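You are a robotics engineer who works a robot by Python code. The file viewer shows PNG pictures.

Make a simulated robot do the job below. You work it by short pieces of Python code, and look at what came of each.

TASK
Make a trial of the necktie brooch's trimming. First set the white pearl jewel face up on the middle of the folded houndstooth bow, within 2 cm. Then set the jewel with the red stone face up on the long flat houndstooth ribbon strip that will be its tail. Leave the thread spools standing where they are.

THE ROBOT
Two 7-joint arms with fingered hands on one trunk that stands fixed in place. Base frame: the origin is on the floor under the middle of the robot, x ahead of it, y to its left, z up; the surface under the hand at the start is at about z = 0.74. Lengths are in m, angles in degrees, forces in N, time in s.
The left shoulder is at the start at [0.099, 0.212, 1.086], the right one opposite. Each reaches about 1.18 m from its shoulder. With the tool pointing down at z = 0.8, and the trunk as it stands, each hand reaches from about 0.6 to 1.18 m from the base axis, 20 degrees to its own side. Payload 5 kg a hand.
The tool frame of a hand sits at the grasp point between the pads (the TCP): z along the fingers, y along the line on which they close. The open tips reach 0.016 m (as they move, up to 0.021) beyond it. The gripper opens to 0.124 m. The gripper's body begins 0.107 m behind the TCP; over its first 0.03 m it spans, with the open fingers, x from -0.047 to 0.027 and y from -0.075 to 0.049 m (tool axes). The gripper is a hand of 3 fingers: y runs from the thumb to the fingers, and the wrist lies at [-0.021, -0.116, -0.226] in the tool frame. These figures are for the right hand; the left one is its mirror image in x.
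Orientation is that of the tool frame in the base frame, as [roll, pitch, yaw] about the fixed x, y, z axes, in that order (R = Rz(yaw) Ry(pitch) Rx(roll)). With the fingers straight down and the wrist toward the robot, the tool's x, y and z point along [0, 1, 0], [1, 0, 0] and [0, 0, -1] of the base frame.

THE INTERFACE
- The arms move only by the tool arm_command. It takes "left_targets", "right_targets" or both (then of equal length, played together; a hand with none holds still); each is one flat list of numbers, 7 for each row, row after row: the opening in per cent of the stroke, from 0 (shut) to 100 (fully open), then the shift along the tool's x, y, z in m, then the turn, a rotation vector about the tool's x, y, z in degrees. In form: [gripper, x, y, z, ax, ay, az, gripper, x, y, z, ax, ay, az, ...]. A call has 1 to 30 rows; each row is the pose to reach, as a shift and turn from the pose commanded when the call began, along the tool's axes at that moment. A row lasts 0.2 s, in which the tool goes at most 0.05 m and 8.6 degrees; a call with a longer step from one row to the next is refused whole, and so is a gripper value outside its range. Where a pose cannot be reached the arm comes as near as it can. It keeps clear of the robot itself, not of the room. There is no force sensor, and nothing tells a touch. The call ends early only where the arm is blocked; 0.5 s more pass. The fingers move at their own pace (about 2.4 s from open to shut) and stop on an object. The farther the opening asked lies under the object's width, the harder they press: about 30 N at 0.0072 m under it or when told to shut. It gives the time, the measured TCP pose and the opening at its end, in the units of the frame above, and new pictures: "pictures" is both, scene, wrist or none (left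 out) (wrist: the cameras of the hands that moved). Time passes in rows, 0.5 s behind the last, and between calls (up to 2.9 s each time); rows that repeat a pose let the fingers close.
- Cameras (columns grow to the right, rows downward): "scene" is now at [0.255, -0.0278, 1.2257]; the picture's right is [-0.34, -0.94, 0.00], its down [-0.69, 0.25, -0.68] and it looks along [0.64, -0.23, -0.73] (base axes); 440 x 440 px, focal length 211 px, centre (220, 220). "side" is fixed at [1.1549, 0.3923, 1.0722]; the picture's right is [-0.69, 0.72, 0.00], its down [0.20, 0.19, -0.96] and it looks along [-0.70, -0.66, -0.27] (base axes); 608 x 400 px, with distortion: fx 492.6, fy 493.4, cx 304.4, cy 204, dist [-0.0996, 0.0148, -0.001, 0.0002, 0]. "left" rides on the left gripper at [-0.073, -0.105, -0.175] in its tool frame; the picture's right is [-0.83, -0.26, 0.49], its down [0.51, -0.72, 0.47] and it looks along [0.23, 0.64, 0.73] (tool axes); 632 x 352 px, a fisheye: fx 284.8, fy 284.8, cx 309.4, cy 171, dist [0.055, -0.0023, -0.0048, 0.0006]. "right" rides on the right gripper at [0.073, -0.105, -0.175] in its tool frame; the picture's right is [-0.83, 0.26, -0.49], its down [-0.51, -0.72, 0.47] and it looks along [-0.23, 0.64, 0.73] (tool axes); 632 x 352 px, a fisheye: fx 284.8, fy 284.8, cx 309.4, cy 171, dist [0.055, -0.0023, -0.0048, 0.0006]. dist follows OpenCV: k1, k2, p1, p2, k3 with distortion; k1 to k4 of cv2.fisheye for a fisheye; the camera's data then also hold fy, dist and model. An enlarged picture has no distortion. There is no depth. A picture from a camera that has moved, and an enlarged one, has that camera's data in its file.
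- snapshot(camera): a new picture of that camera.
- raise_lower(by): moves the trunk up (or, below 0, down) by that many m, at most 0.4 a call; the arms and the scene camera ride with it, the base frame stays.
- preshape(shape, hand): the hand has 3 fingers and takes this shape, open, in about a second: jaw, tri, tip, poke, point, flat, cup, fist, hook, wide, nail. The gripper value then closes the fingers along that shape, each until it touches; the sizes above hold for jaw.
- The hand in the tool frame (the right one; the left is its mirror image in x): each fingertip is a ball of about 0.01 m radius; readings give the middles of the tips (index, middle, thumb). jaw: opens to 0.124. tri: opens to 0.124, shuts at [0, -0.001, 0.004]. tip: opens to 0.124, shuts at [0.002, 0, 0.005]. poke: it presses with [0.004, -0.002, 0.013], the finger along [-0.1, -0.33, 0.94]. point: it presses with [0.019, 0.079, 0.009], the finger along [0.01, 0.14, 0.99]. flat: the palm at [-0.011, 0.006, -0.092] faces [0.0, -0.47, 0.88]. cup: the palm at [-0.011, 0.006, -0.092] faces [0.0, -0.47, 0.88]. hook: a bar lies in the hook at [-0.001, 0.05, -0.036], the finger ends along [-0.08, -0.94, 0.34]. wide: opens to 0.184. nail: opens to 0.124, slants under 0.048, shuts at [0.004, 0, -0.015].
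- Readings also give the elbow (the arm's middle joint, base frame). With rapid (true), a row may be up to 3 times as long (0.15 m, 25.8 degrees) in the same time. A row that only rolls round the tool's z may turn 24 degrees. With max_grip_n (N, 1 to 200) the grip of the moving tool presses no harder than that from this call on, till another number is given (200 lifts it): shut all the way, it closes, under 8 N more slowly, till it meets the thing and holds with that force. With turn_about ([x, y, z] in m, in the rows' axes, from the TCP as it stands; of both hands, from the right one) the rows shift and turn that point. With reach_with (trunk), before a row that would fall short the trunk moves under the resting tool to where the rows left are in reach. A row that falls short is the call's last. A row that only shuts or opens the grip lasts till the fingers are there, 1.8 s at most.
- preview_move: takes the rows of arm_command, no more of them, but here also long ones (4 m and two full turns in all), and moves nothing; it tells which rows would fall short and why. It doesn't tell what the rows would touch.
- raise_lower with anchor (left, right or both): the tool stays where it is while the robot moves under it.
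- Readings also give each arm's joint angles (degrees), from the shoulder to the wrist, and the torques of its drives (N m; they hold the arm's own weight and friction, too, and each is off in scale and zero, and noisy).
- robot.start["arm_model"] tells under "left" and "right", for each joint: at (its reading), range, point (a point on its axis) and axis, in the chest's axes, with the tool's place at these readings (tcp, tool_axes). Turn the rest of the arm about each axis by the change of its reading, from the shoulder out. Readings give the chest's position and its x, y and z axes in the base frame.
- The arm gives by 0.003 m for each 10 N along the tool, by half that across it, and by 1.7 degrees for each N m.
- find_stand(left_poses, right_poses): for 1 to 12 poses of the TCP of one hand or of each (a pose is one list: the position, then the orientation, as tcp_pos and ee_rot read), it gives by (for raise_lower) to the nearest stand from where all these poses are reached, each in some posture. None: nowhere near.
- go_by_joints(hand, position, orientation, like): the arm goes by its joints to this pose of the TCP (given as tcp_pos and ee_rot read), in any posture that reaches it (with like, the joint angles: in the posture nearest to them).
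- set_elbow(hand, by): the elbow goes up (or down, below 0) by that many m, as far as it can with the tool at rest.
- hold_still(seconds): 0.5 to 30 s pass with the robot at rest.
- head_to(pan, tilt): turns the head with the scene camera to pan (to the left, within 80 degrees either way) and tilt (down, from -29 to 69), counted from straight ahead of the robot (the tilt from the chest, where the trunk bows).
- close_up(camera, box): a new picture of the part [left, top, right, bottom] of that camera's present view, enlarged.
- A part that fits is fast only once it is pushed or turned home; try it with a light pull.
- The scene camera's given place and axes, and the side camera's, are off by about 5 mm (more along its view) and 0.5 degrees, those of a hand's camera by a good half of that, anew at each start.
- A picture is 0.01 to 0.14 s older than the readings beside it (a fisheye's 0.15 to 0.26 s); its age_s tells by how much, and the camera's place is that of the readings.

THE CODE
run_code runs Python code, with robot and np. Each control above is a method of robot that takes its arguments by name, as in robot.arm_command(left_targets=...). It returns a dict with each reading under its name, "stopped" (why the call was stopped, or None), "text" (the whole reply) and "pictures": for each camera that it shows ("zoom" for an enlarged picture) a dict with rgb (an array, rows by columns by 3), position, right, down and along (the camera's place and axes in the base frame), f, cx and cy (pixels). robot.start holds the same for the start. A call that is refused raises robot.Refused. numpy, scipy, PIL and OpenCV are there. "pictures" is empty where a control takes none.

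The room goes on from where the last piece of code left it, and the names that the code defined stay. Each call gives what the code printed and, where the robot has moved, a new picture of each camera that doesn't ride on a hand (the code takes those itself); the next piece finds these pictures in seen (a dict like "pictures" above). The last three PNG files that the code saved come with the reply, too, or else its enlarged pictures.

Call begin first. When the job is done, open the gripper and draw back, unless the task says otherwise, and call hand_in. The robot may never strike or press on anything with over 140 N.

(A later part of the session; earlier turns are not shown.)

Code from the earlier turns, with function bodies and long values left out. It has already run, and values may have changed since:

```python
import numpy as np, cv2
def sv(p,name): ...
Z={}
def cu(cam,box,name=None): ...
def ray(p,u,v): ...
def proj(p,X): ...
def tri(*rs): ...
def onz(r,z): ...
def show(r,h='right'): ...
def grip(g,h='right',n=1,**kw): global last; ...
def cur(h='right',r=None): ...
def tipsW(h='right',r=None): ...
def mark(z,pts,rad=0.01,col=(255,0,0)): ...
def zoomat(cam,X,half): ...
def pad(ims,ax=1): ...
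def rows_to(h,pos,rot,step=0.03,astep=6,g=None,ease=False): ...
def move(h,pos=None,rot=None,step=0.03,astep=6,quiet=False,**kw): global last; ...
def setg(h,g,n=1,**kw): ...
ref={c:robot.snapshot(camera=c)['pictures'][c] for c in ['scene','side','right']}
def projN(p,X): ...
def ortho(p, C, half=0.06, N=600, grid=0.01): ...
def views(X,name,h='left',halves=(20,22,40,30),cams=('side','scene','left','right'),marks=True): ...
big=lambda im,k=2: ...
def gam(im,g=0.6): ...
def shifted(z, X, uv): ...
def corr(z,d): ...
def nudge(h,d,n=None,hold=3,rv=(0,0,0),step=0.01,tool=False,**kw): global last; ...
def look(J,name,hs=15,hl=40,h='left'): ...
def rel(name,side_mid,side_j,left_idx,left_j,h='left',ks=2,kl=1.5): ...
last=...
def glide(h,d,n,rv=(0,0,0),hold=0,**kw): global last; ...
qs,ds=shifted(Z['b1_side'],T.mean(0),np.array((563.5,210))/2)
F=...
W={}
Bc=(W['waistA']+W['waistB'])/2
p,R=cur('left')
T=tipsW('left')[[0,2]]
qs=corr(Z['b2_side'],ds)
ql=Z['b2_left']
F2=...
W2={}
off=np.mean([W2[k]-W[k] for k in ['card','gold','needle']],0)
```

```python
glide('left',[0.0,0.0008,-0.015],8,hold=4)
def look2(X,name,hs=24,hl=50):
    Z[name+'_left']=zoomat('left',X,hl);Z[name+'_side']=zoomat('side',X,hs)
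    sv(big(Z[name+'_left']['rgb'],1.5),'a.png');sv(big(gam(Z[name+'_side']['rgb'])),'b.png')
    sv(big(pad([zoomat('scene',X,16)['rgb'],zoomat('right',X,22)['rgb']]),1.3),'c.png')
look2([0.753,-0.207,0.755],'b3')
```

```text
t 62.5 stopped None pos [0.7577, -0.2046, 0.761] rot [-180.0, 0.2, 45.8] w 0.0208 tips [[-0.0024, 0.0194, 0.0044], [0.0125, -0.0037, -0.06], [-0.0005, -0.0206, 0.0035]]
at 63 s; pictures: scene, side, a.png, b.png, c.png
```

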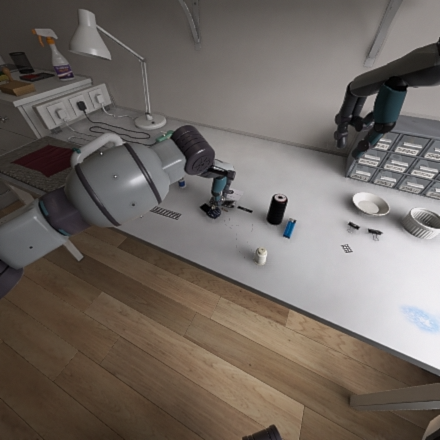

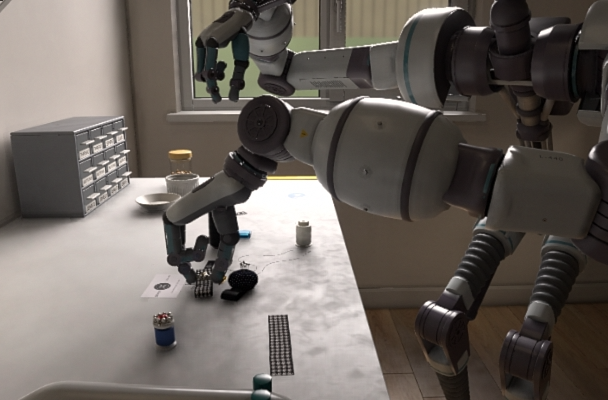

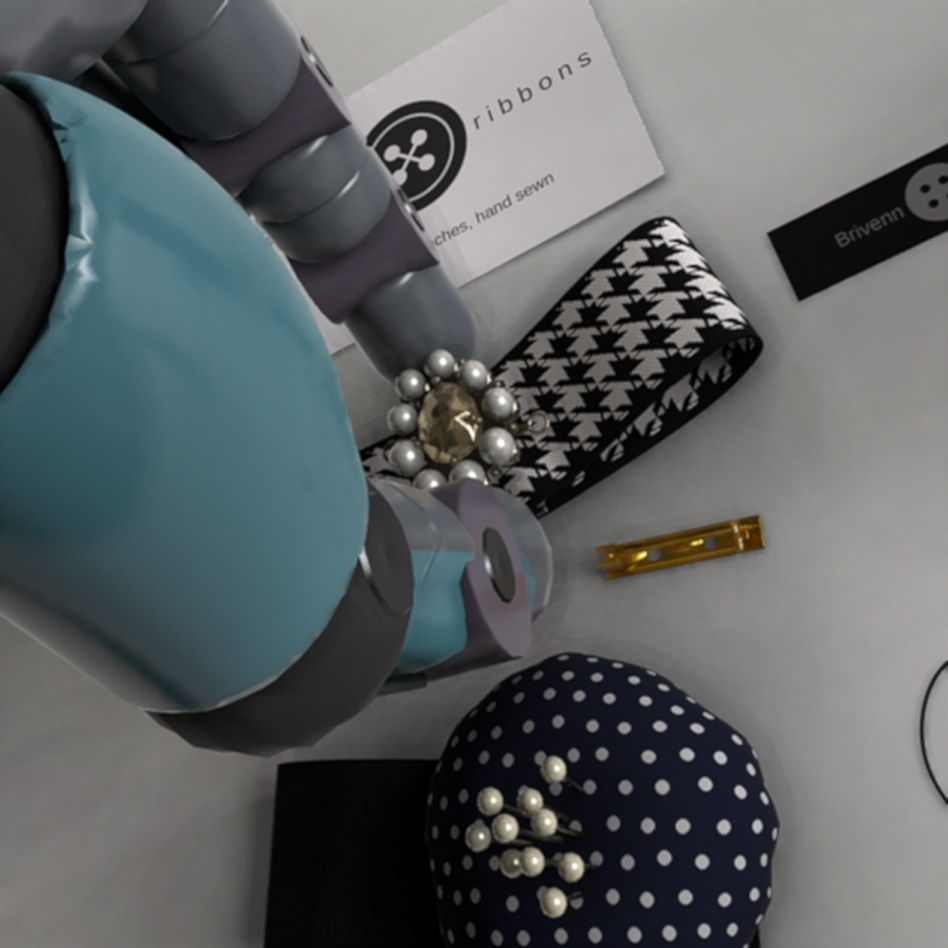

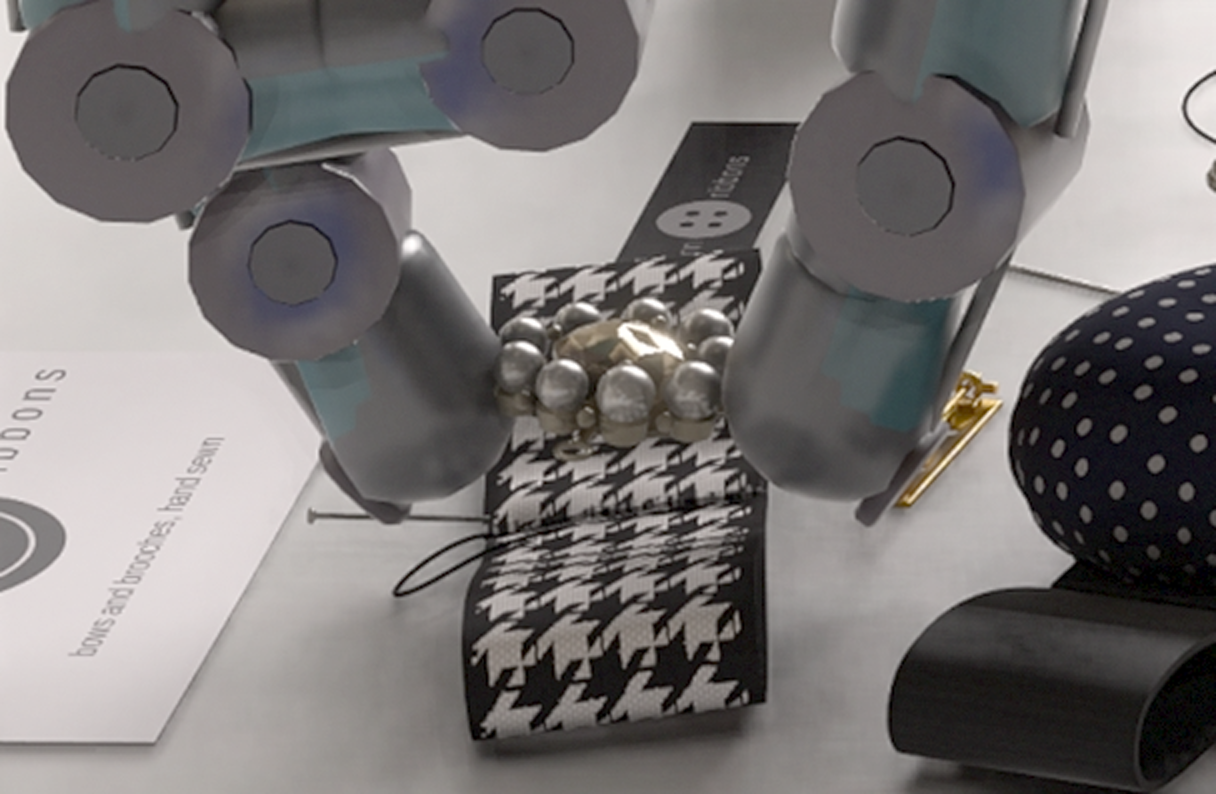

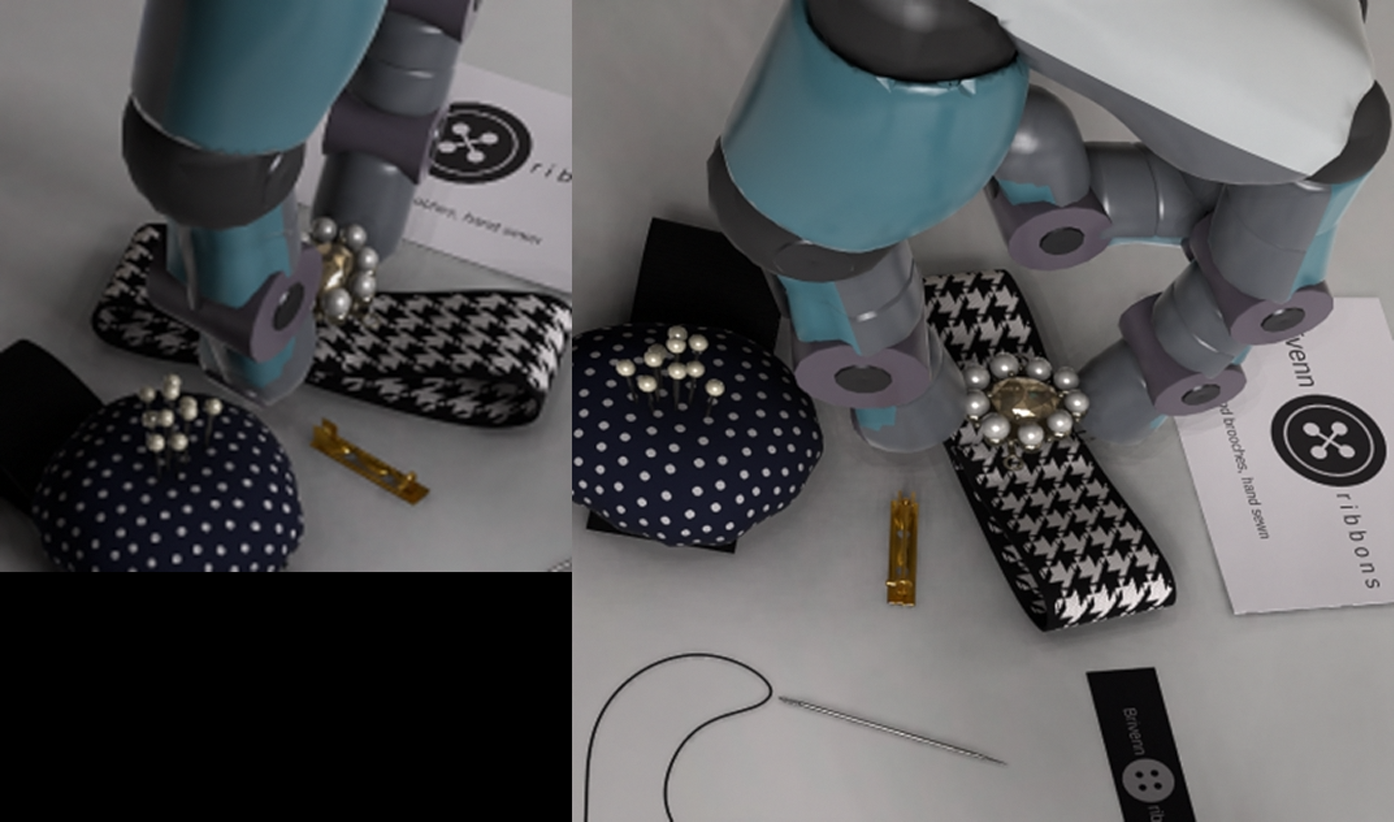

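```python
nudge('left',[0,0,-0.0035],step=0.001,hold=4)
look2([0.753,-0.207,0.755],'b4')
```

```text
t 64.2 stopped None pos [0.7584, -0.2052, 0.7578] rot [-179.9, 0.2, 45.8] w 0.0208 tips [[-0.0024, 0.0194, 0.0044], [0.0125, -0.0037, -0.06], [-0.0005, -0.0206, 0.0035]]
at 64 s; pictures: scene, side, a.png, b.png, c.png
```

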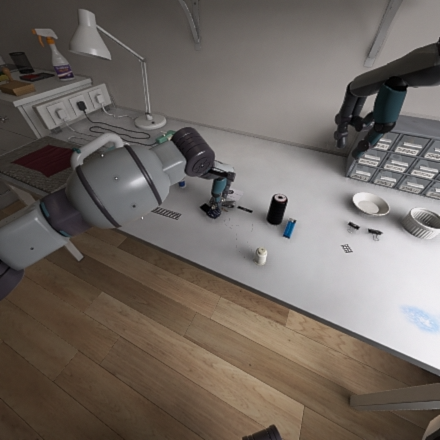

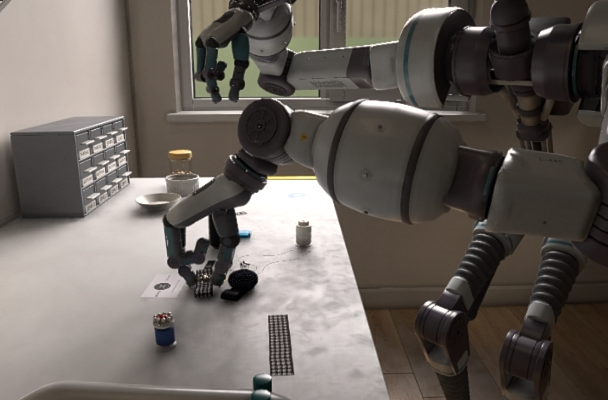

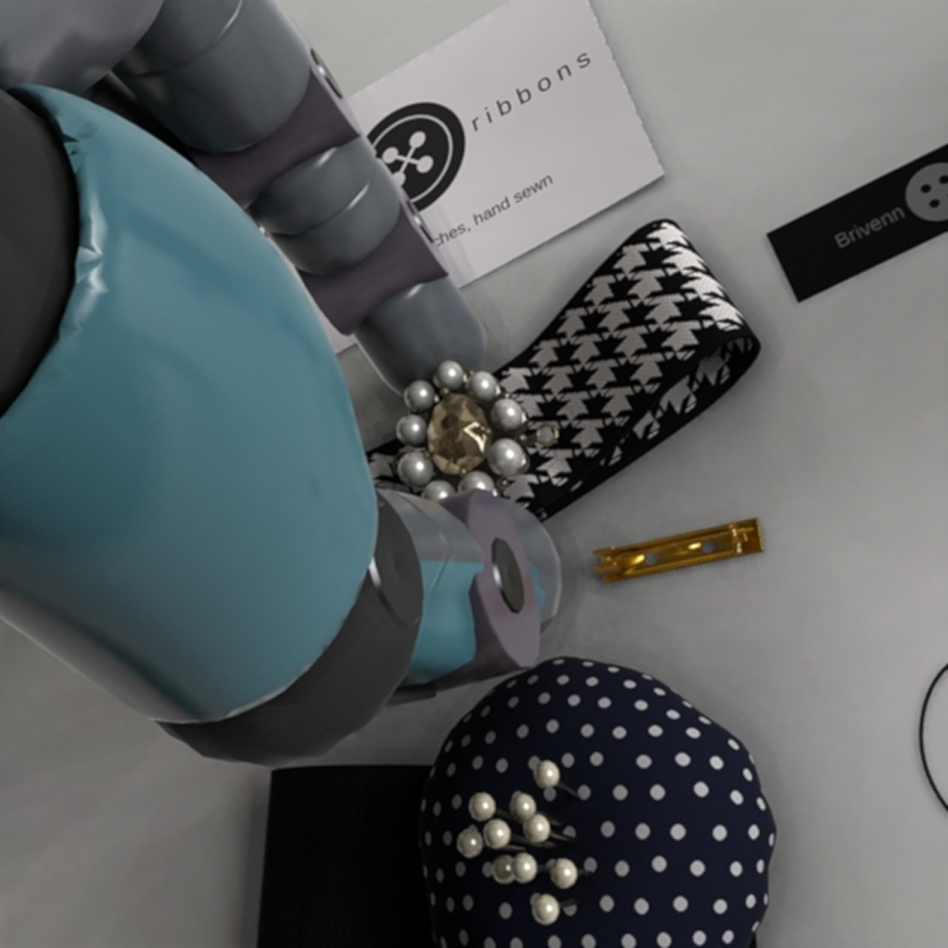

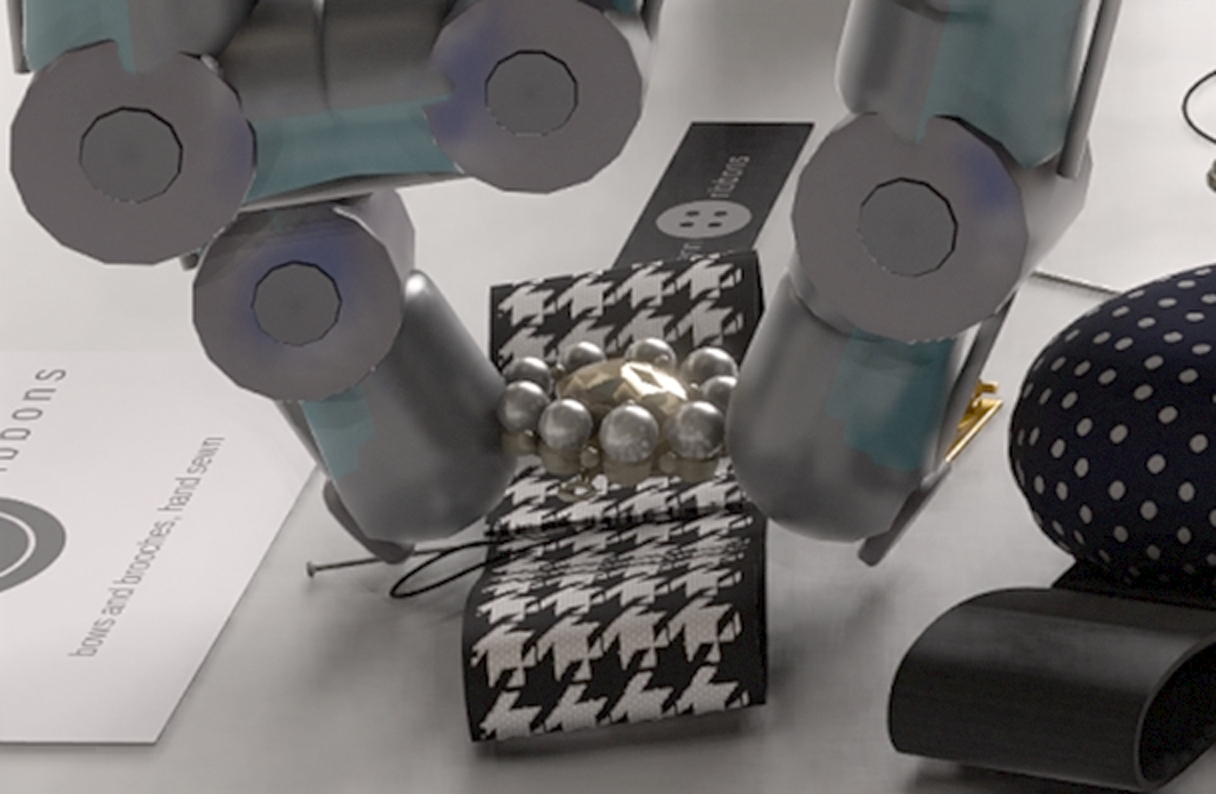

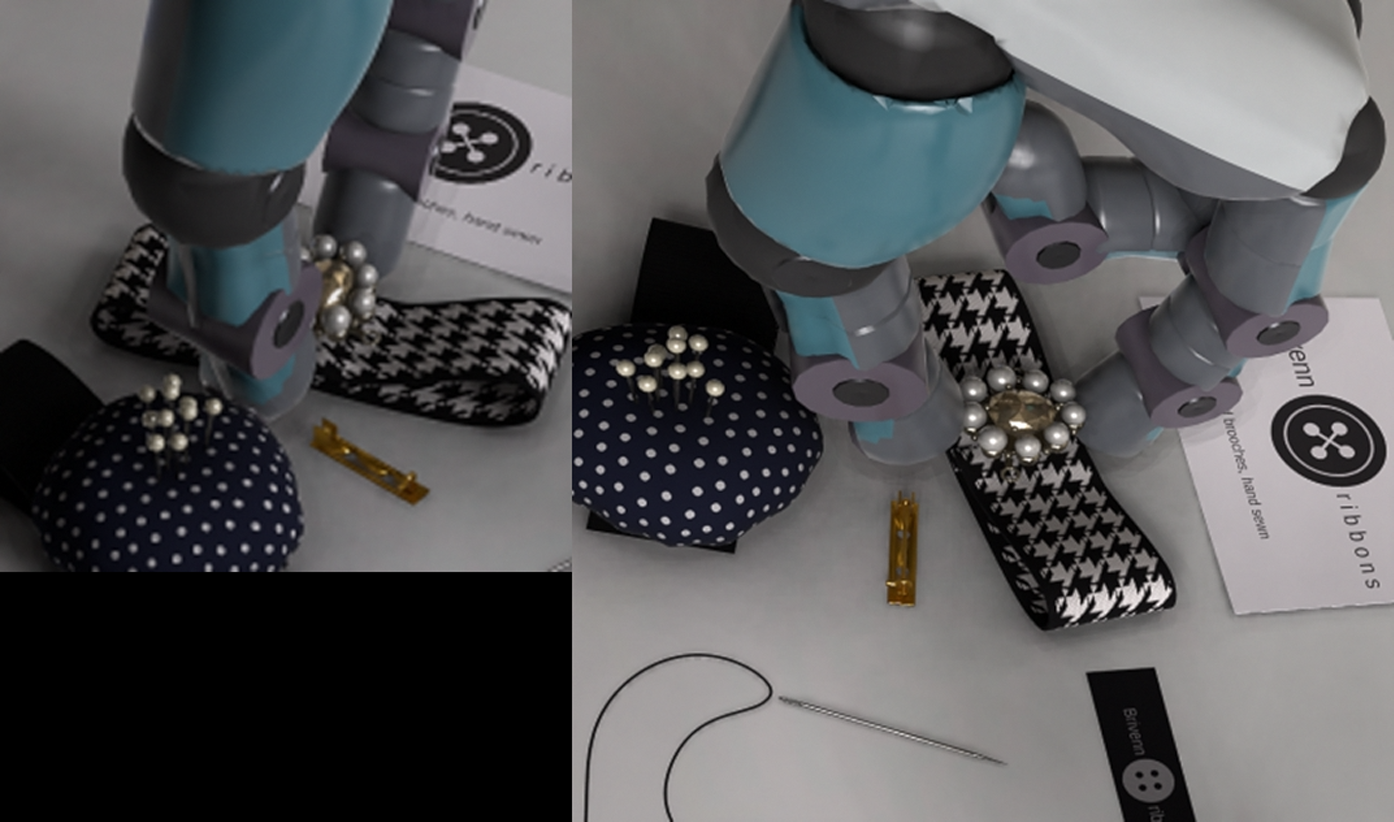

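```python
setg('left',22,n=4)
look2([0.753,-0.207,0.755],'b5')
```

```text
t 66.0 stopped None pos [0.7584, -0.2052, 0.7578] rot [-179.9, 0.2, 45.8] w 0.0266 tips [[-0.0013, 0.0249, 0.0054], [0.0116, -0.0042, -0.0569], [0.0005, -0.0236, 0.0022]]
at 66 s; pictures: scene, side, a.png, b.png, c.png
```

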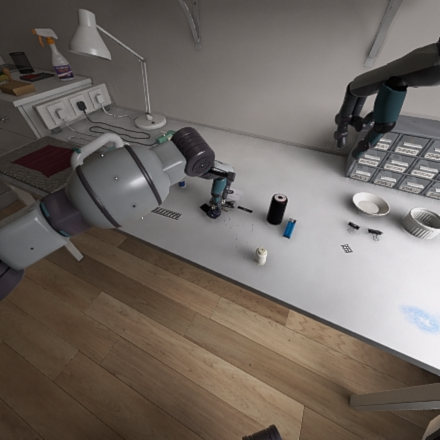

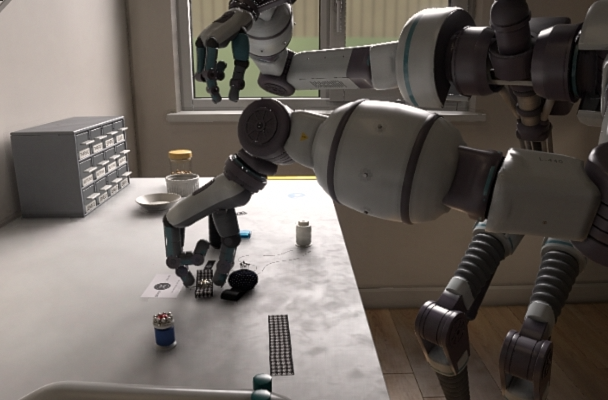

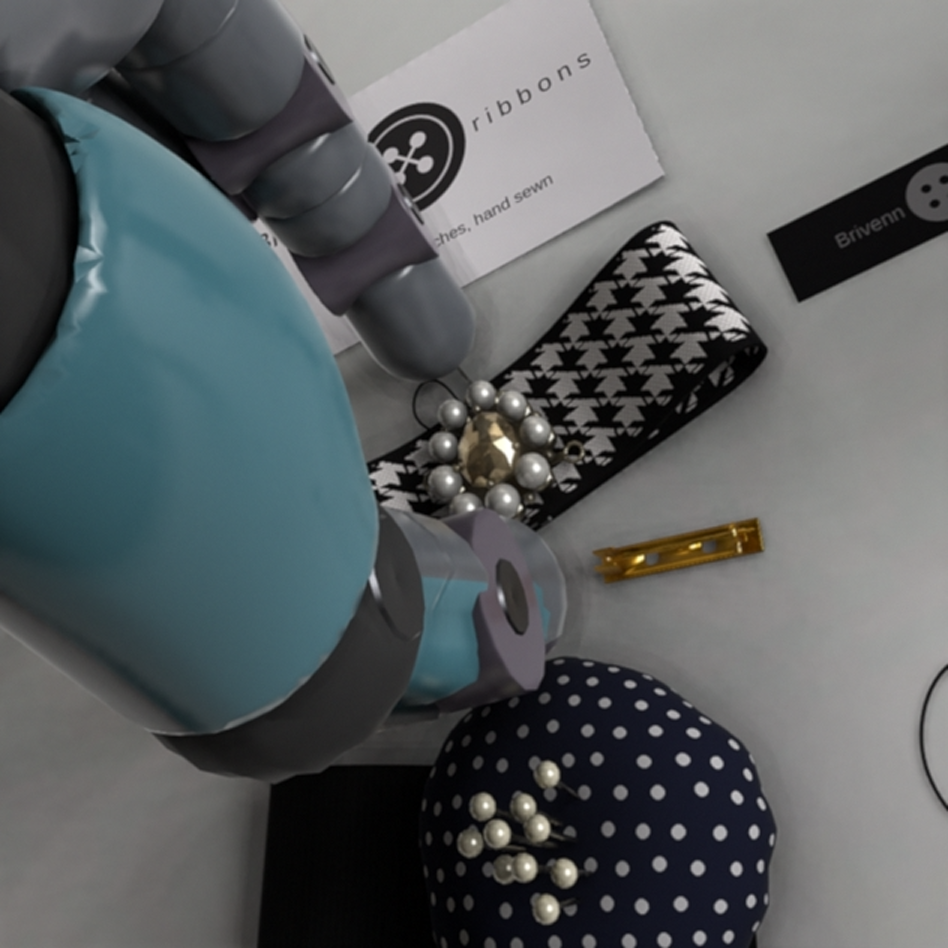

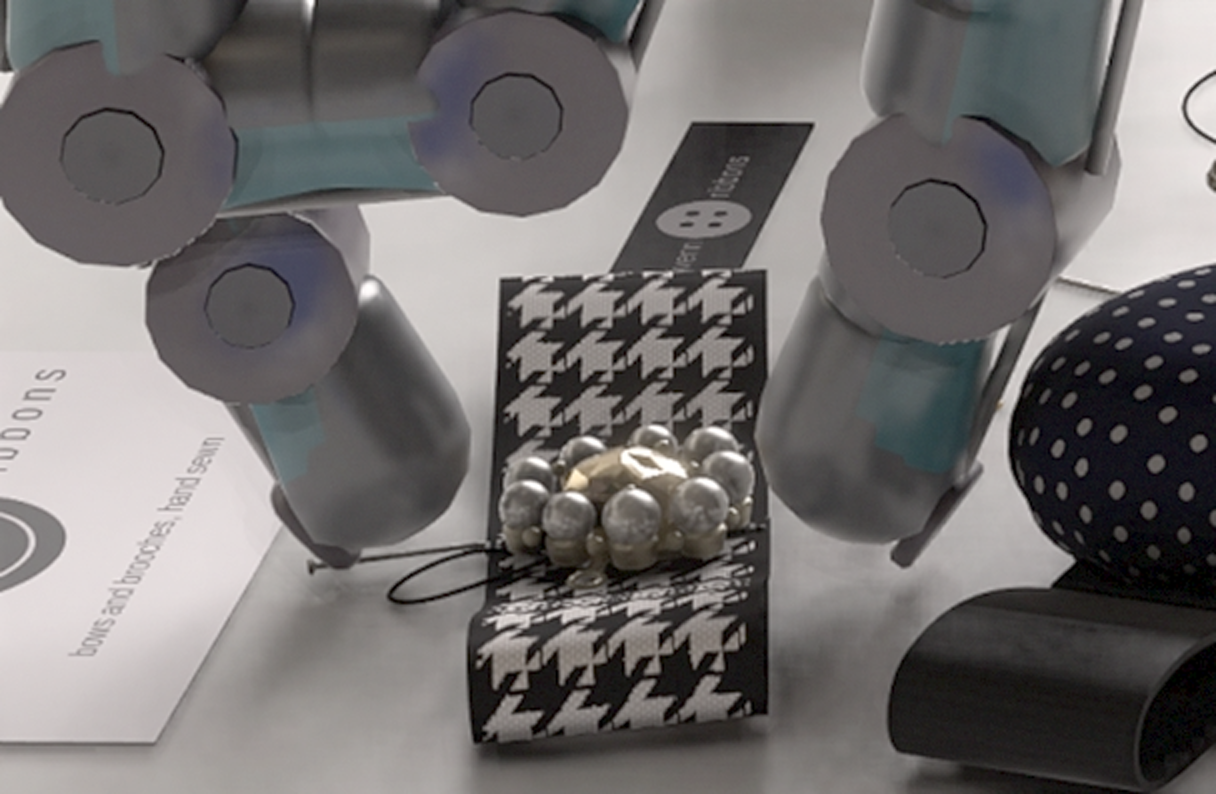

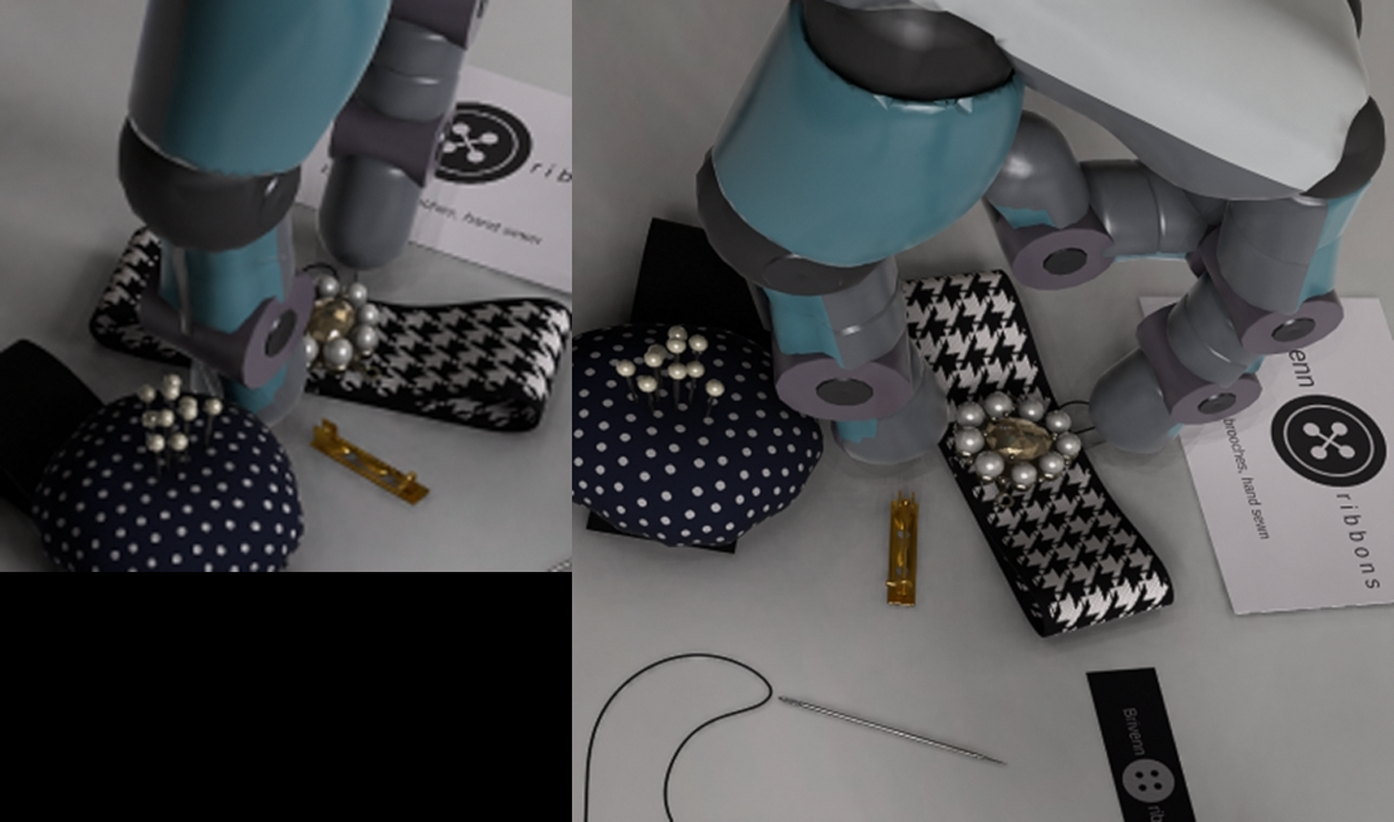

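```python
nudge('left',[0,0,0.008],step=0.0015,hold=0)
glide('left',[0,0,0.08],12,hold=2)
look2([0.755,-0.209,0.748],'b6',hs=24,hl=40)
```

```text
t 67.4 stopped None pos [0.7575, -0.2056, 0.7663] rot [-180.0, 0.2, 45.8] w 0.0266 tips [[-0.0013, 0.0249, 0.0054], [0.0116, -0.0042, -0.0569], [0.0005, -0.0236, 0.0022]]
t 70.3 stopped None pos [0.7586, -0.2037, 0.8462] rot [-179.9, 0.2, 45.8] w 0.0264 tips [[-0.0013, 0.0249, 0.0054], [0.0116, -0.0042, -0.0569], [0.0005, -0.0236, 0.0022]]
at 70 s; pictures: scene, side, a.png, b.png, c.png
```

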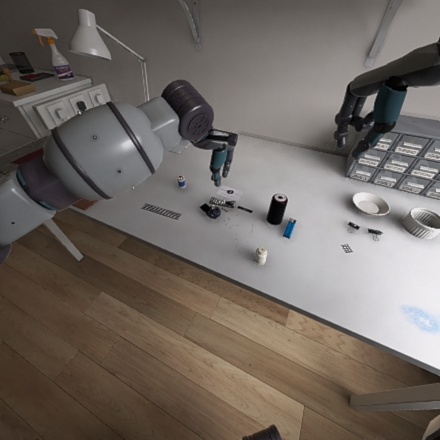

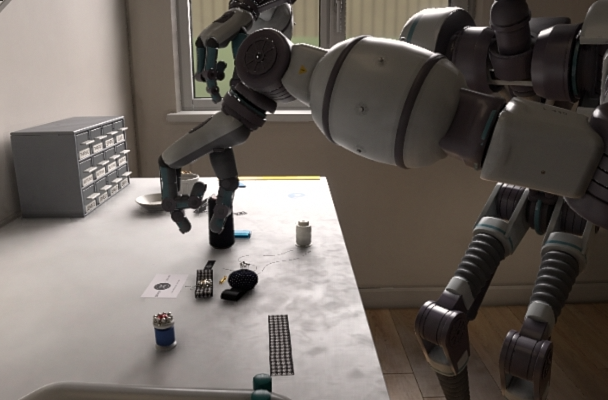

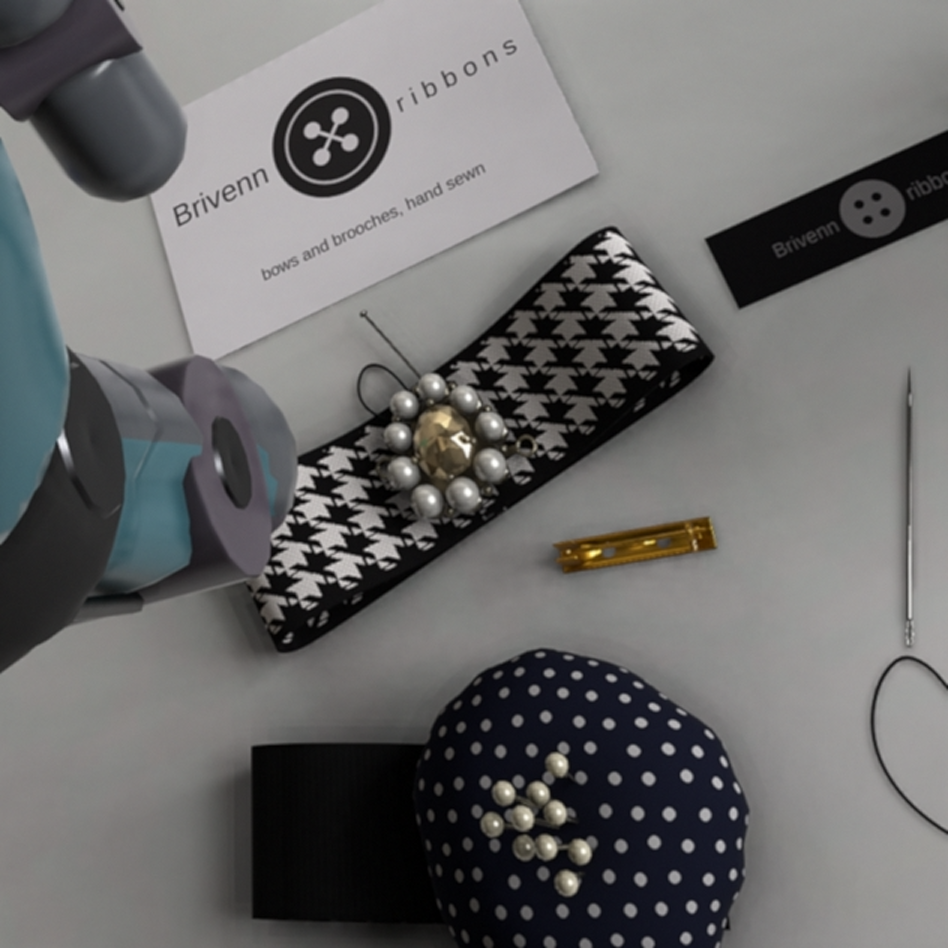

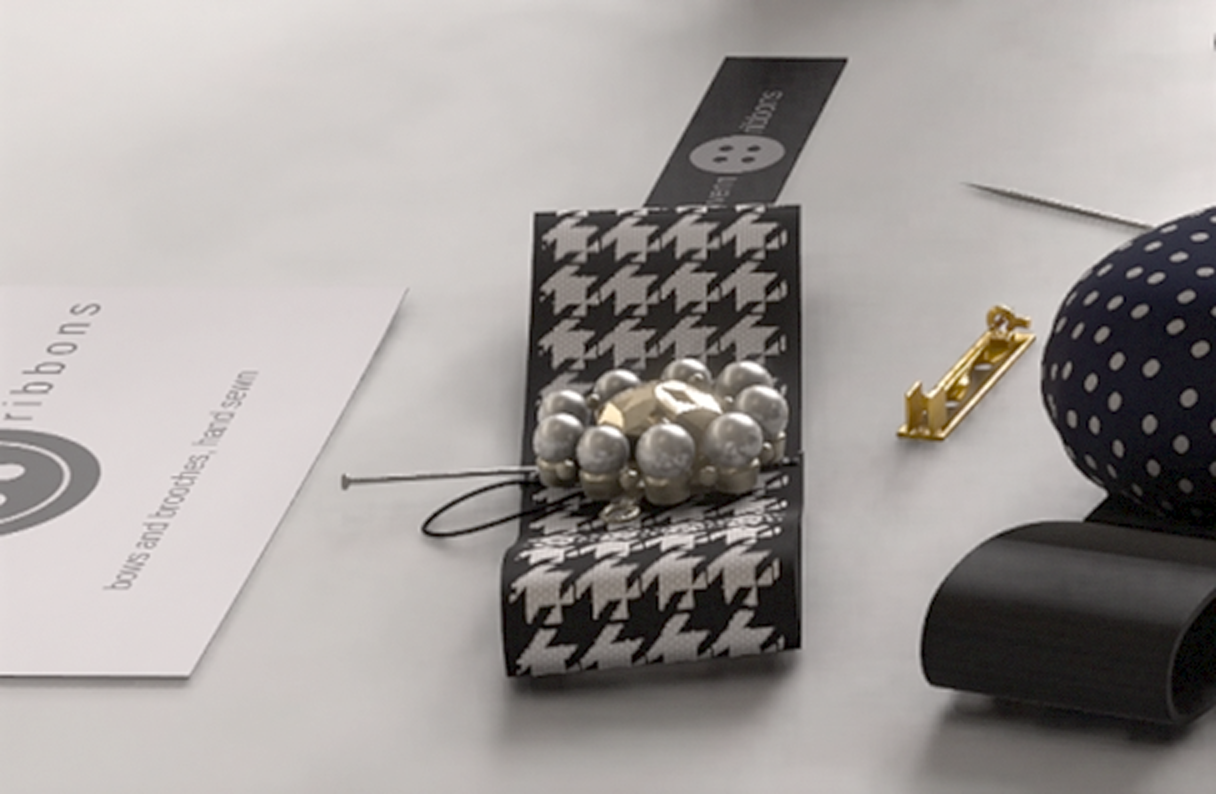

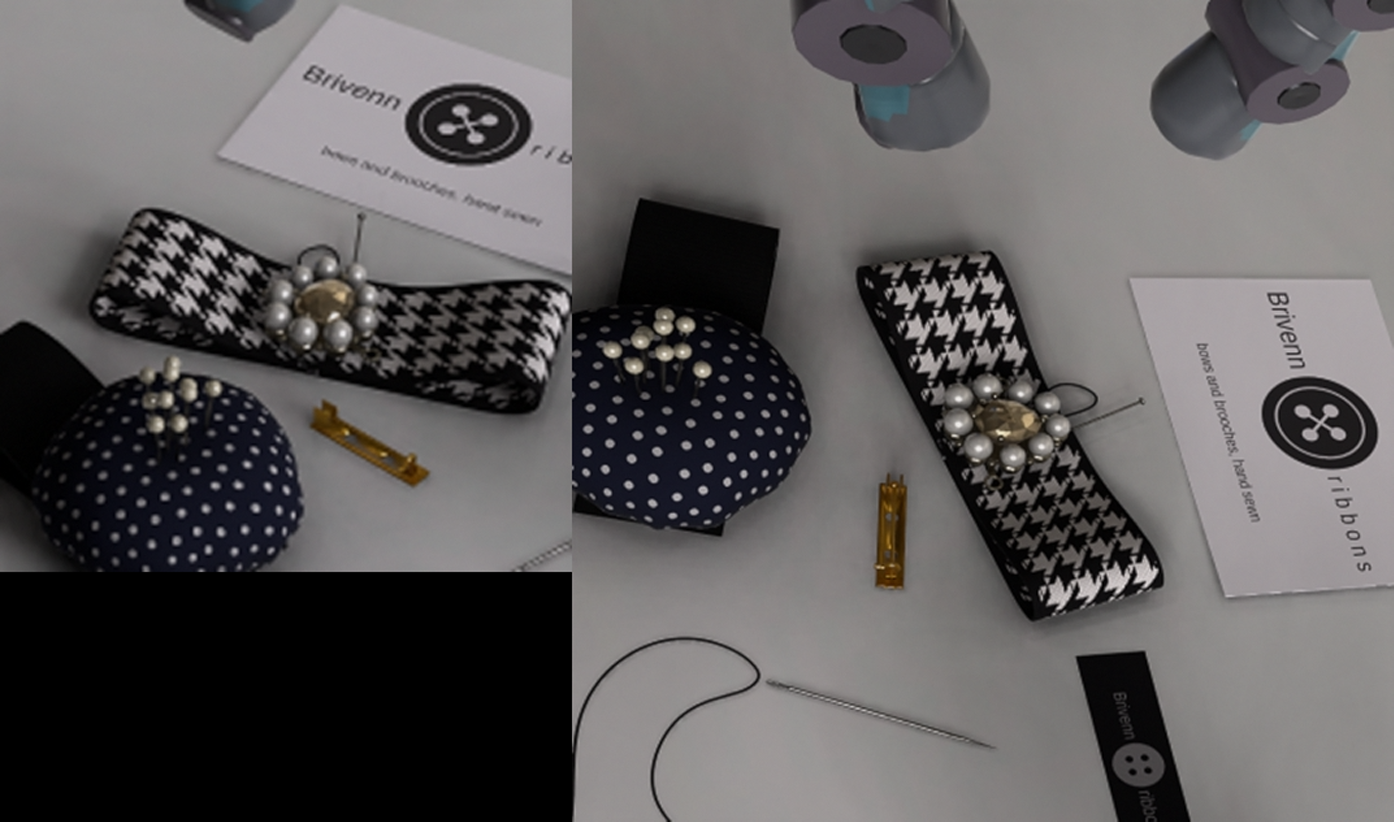

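```python
s0=ref['scene']
print('iron nose',onz(ray(s0,140,165),0.75),'heel',onz(ray(s0,75,208),0.745),'handle',tri(ray(s0,108,135),ray(ref['side'],215,388)))
print(last['left_elbow'])
setg('left',30,n=1)
p,R=cur('left')
glide('left',[0.889-p[0],-0.103-p[1],0.86-p[2]],14,hold=4)
Jr=np.array([0.889,-0.103,0.779])
Z['r1_left']=zoomat('left',Jr,24);Z['r1_side']=zoomat('side',Jr+[0,0,-0.012],22)
sv(big(Z['r1_left']['rgb'],1.5),'a.png');sv(big(gam(Z['r1_side']['rgb'])),'b.png');print(last['left_elbow'])
```

```text
iron nose [1.067  0.0245 0.75  ] heel [0.8867 0.2502 0.745 ] handle (array([1.0042, 0.1198, 0.8831]), [0.0411, 0.0411])
[0.5531, 0.3052, 0.9741]
t 71.1 stopped None pos [0.7587, -0.2037, 0.8461] rot [-180.0, 0.2, 45.8] w 0.0353 tips [[-0.0012, 0.0285, 0.0055], [0.0116, -0.0042, -0.0569], [0.0003, -0.0284, 0.0028]]
t 74.8 stopped None pos [0.8876, -0.1039, 0.8578] rot [-180.0, 0.2, 45.8] w 0.0353 tips [[-0.0012, 0.0285, 0.0055], [0.0116, -0.0042, -0.0569], [0.0003, -0.0284, 0.0028]]
[0.5556, 0.3368, 0.9962]
at 75 s; pictures: scene, side, a.png, b.png
```

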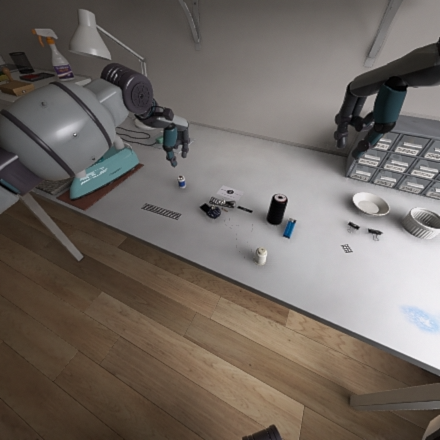

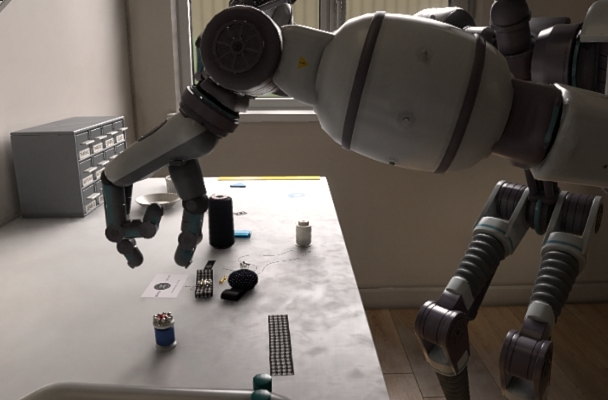

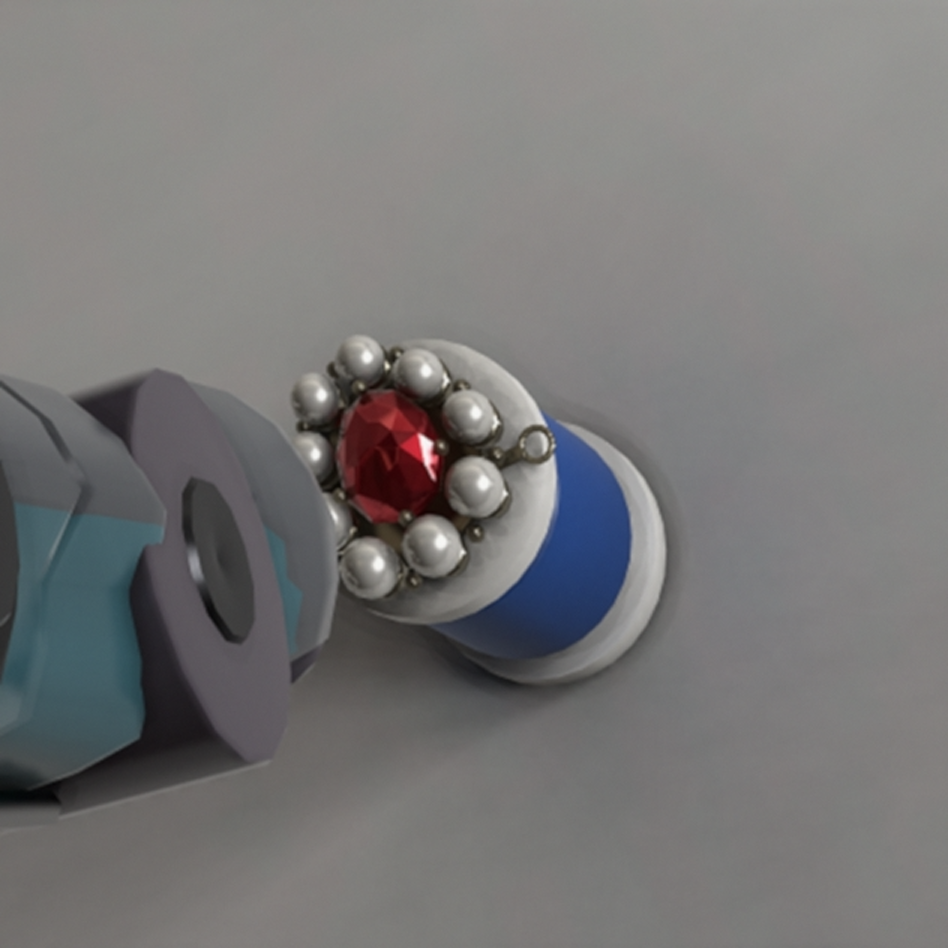

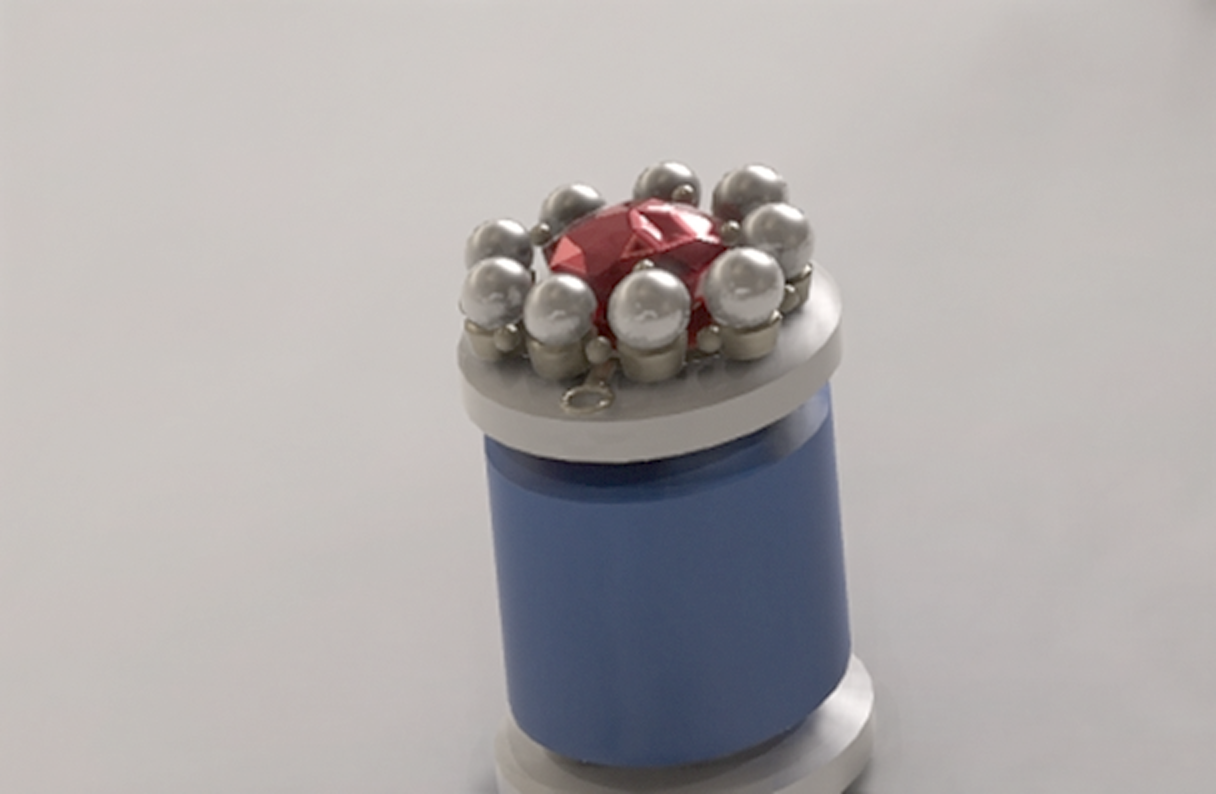

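```python
from scipy.optimize import least_squares
Lp={1:(316,398),2:(360,360),3:(421,374),4:(468,416),5:(475,487),6:(432,546),7:(370,568),9:(308,458)}
Sp={1:(497,292),9:(559,310),8:(649,309),7:(743,286),6:(777,238),5:(751,197),4:(667,192),3:(573,214),2:(499,251)}
qs=corr(Z['r1_side'],ds);ql=Z['r1_left']
PP={}
for k in Lp:
    X,e=tri(ray(ql,*(np.array(Lp[k])/1.5)),ray(qs,*(np.array(Sp[k])/2)));PP[k]=X;print(k,X,e)
zc=np.mean([x[2] for x in PP.values()])
# side-only reconstruction on plane
S={k:onz(ray(qs,*(np.array(v)/2)),zc) for k,v in Sp.items()}
C=np.mean(list(S.values()),0);print('C side',C)
Lq={k:onz(ray(ql,*(np.array(v)/1.5)),zc) for k,v in Lp.items()}
dLS=np.mean([Lq[k]-S[k] for k in Lq],0);print(dLS)
for k in sorted(S):
    d=(Lq[k]-dLS-C if k in Lq else S[k]-C);print(k,d*1000,'r',round(np.hypot(*d[:2])*1000,1),'hd',round(np.degrees(np.arctan2(d[1],d[0]))))
# pearl height over base: P8 centre vs cup bottom
o,d=ray(qs,655/2,368/2);s=((S[8]-o)[:2]@d[:2])/(d[:2]@d[:2]);zb=(o+s*d)[2];print('base z',zb,'pearl h',zc-zb)
rim=[(458,362),(480,390),(520,408),(600,422),(700,411),(780,380),(838,325),(843,305),(830,277)]
for zf in [zb,zb-0.0005,zb+0.0005]:
    Q=np.array([onz(ray(qs,u/2,v/2),zf) for u,v in rim])[:,:2]
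    f=least_squares(lambda a:np.hypot(*(Q-a[:2]).T)-a[2],[C[0],C[1],0.013]);print(zf,(f.x[:2]-C[:2])*1000,f.x[2]*1000,f.fun*1000)
sv(pad([ortho(ql,C+dLS,0.02,600,0.005),ortho(qs,[C[0],C[1],zb],0.02,600,0.005)]),'a.png')
```

```text
1 [ 0.902  -0.1021  0.7815] [0.0011, 0.0011]
2 [ 0.8991 -0.1068  0.7816] [0.0011, 0.0011]
3 [ 0.8928 -0.1077  0.7816] [0.0011, 0.0011]
4 [ 0.8867 -0.1057  0.7817] [0.0012, 0.0012]
5 [ 0.8834 -0.1001  0.7821] [0.0011, 0.0011]
6 [ 0.8852 -0.0938  0.782 ] [0.0012, 0.0012]
7 [ 0.8903 -0.0899  0.7818] [0.0011, 0.0011]
9 [ 0.9004 -0.0967  0.7815] [0.0011, 0.0011]
C side [ 0.8926 -0.0979  0.7817]
[ 0.0014 -0.0022  0.    ]
1 [ 8.9694 -2.6292  0.    ] r 9.3 hd -16
2 [ 6.1843 -7.4241  0.    ] r 9.7 hd -50
3 [-0.2152 -8.2947  0.    ] r 8.3 hd -91
4 [-6.1664 -6.3246  0.    ] r 8.8 hd -134
5 [-9.3407 -0.6946  0.    ] r 9.4 hd -176
6 [-7.5286  5.5682  0.    ] r 9.4 hd 144
7 [-2.654   9.5367  0.    ] r 9.9 hd 106
8 [3.3833 7.5234 0.    ] r 8.2 hd 66
9 [7.368 2.739 0.   ] r 7.9 hd 20
base z 0.7772029040423543 pearl h 0.004523954107272132
0.7772029040423543 [0.542  2.6035] 12.699008978422832 [ 0.2822 -0.0436 -0.3393 -0.0475  0.173   0.0984 -0.0113  0.012  -0.1239]
0.7767029040423543 [0.0983 1.777 ] 12.720533131689571 [ 0.2826 -0.0437 -0.3399 -0.0476  0.1733  0.0986 -0.0113  0.0121 -0.1242]
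0.7777029040423542 [0.9858 3.4301] 12.677484500385093 [ 0.2817 -0.0435 -0.3387 -0.0474  0.1727  0.0983 -0.0113  0.012  -0.1237]
at 75 s; pictures: a.png
```

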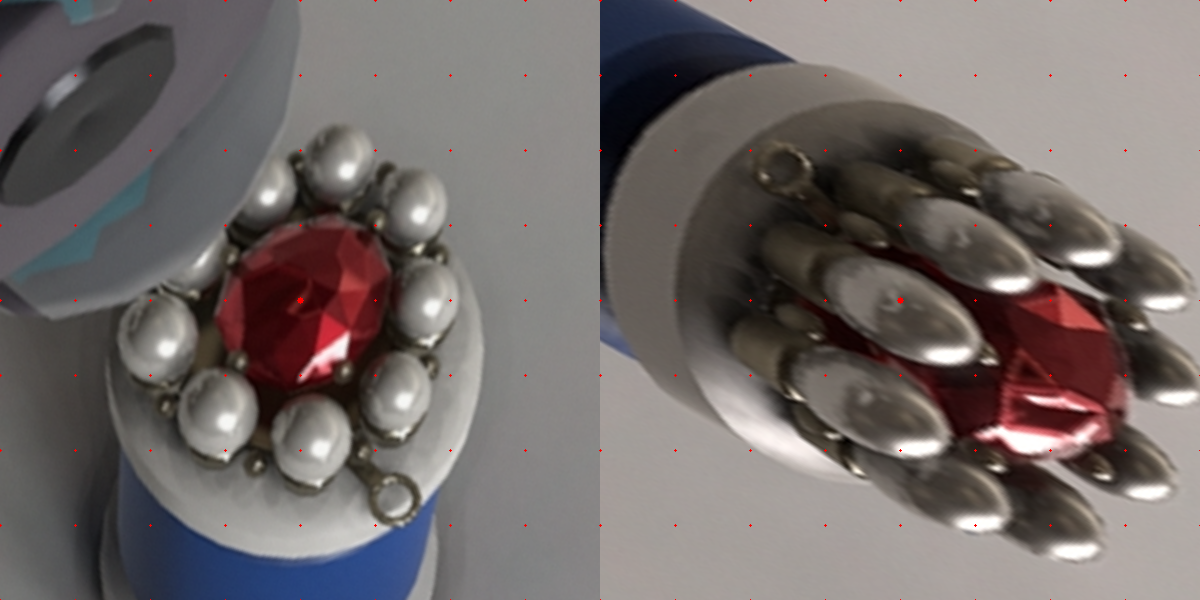

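```python
p,R=cur('left');T=tipsW('left')[[0,2]]
Jr=np.mean([PP[k]-(S[k]-C) for k in PP],0);print(Jr)
# rotation about tool x: +y (index) goes toward +z (down) for positive angle -> use negative to raise the index, lower the thumb
glide('left',[Jr[0]-T.mean(0)[0],Jr[1]-T.mean(0)[1]+0.002,Jr[2]+0.020-T.mean(0)[2]],10,rv=(-1.5,0,0),hold=5)
print(tipsW('left')[[0,2]])
look(Jr+[0,0,0.007],'r2',hs=26,hl=45)
```

```text
[ 0.8929 -0.0994  0.7817]
t 77.9 stopped None pos [0.8934, -0.0955, 0.8091] rot [178.9, 0.3, 45.8] w 0.0354 tips [[-0.0012, 0.0285, 0.0055], [0.0116, -0.0042, -0.0569], [0.0003, -0.0284, 0.0028]]
[[ 0.913  -0.1163  0.8042]
 [ 0.8733 -0.0755  0.8058]]
at 78 s; pictures: scene, side, a.png, b.png
```

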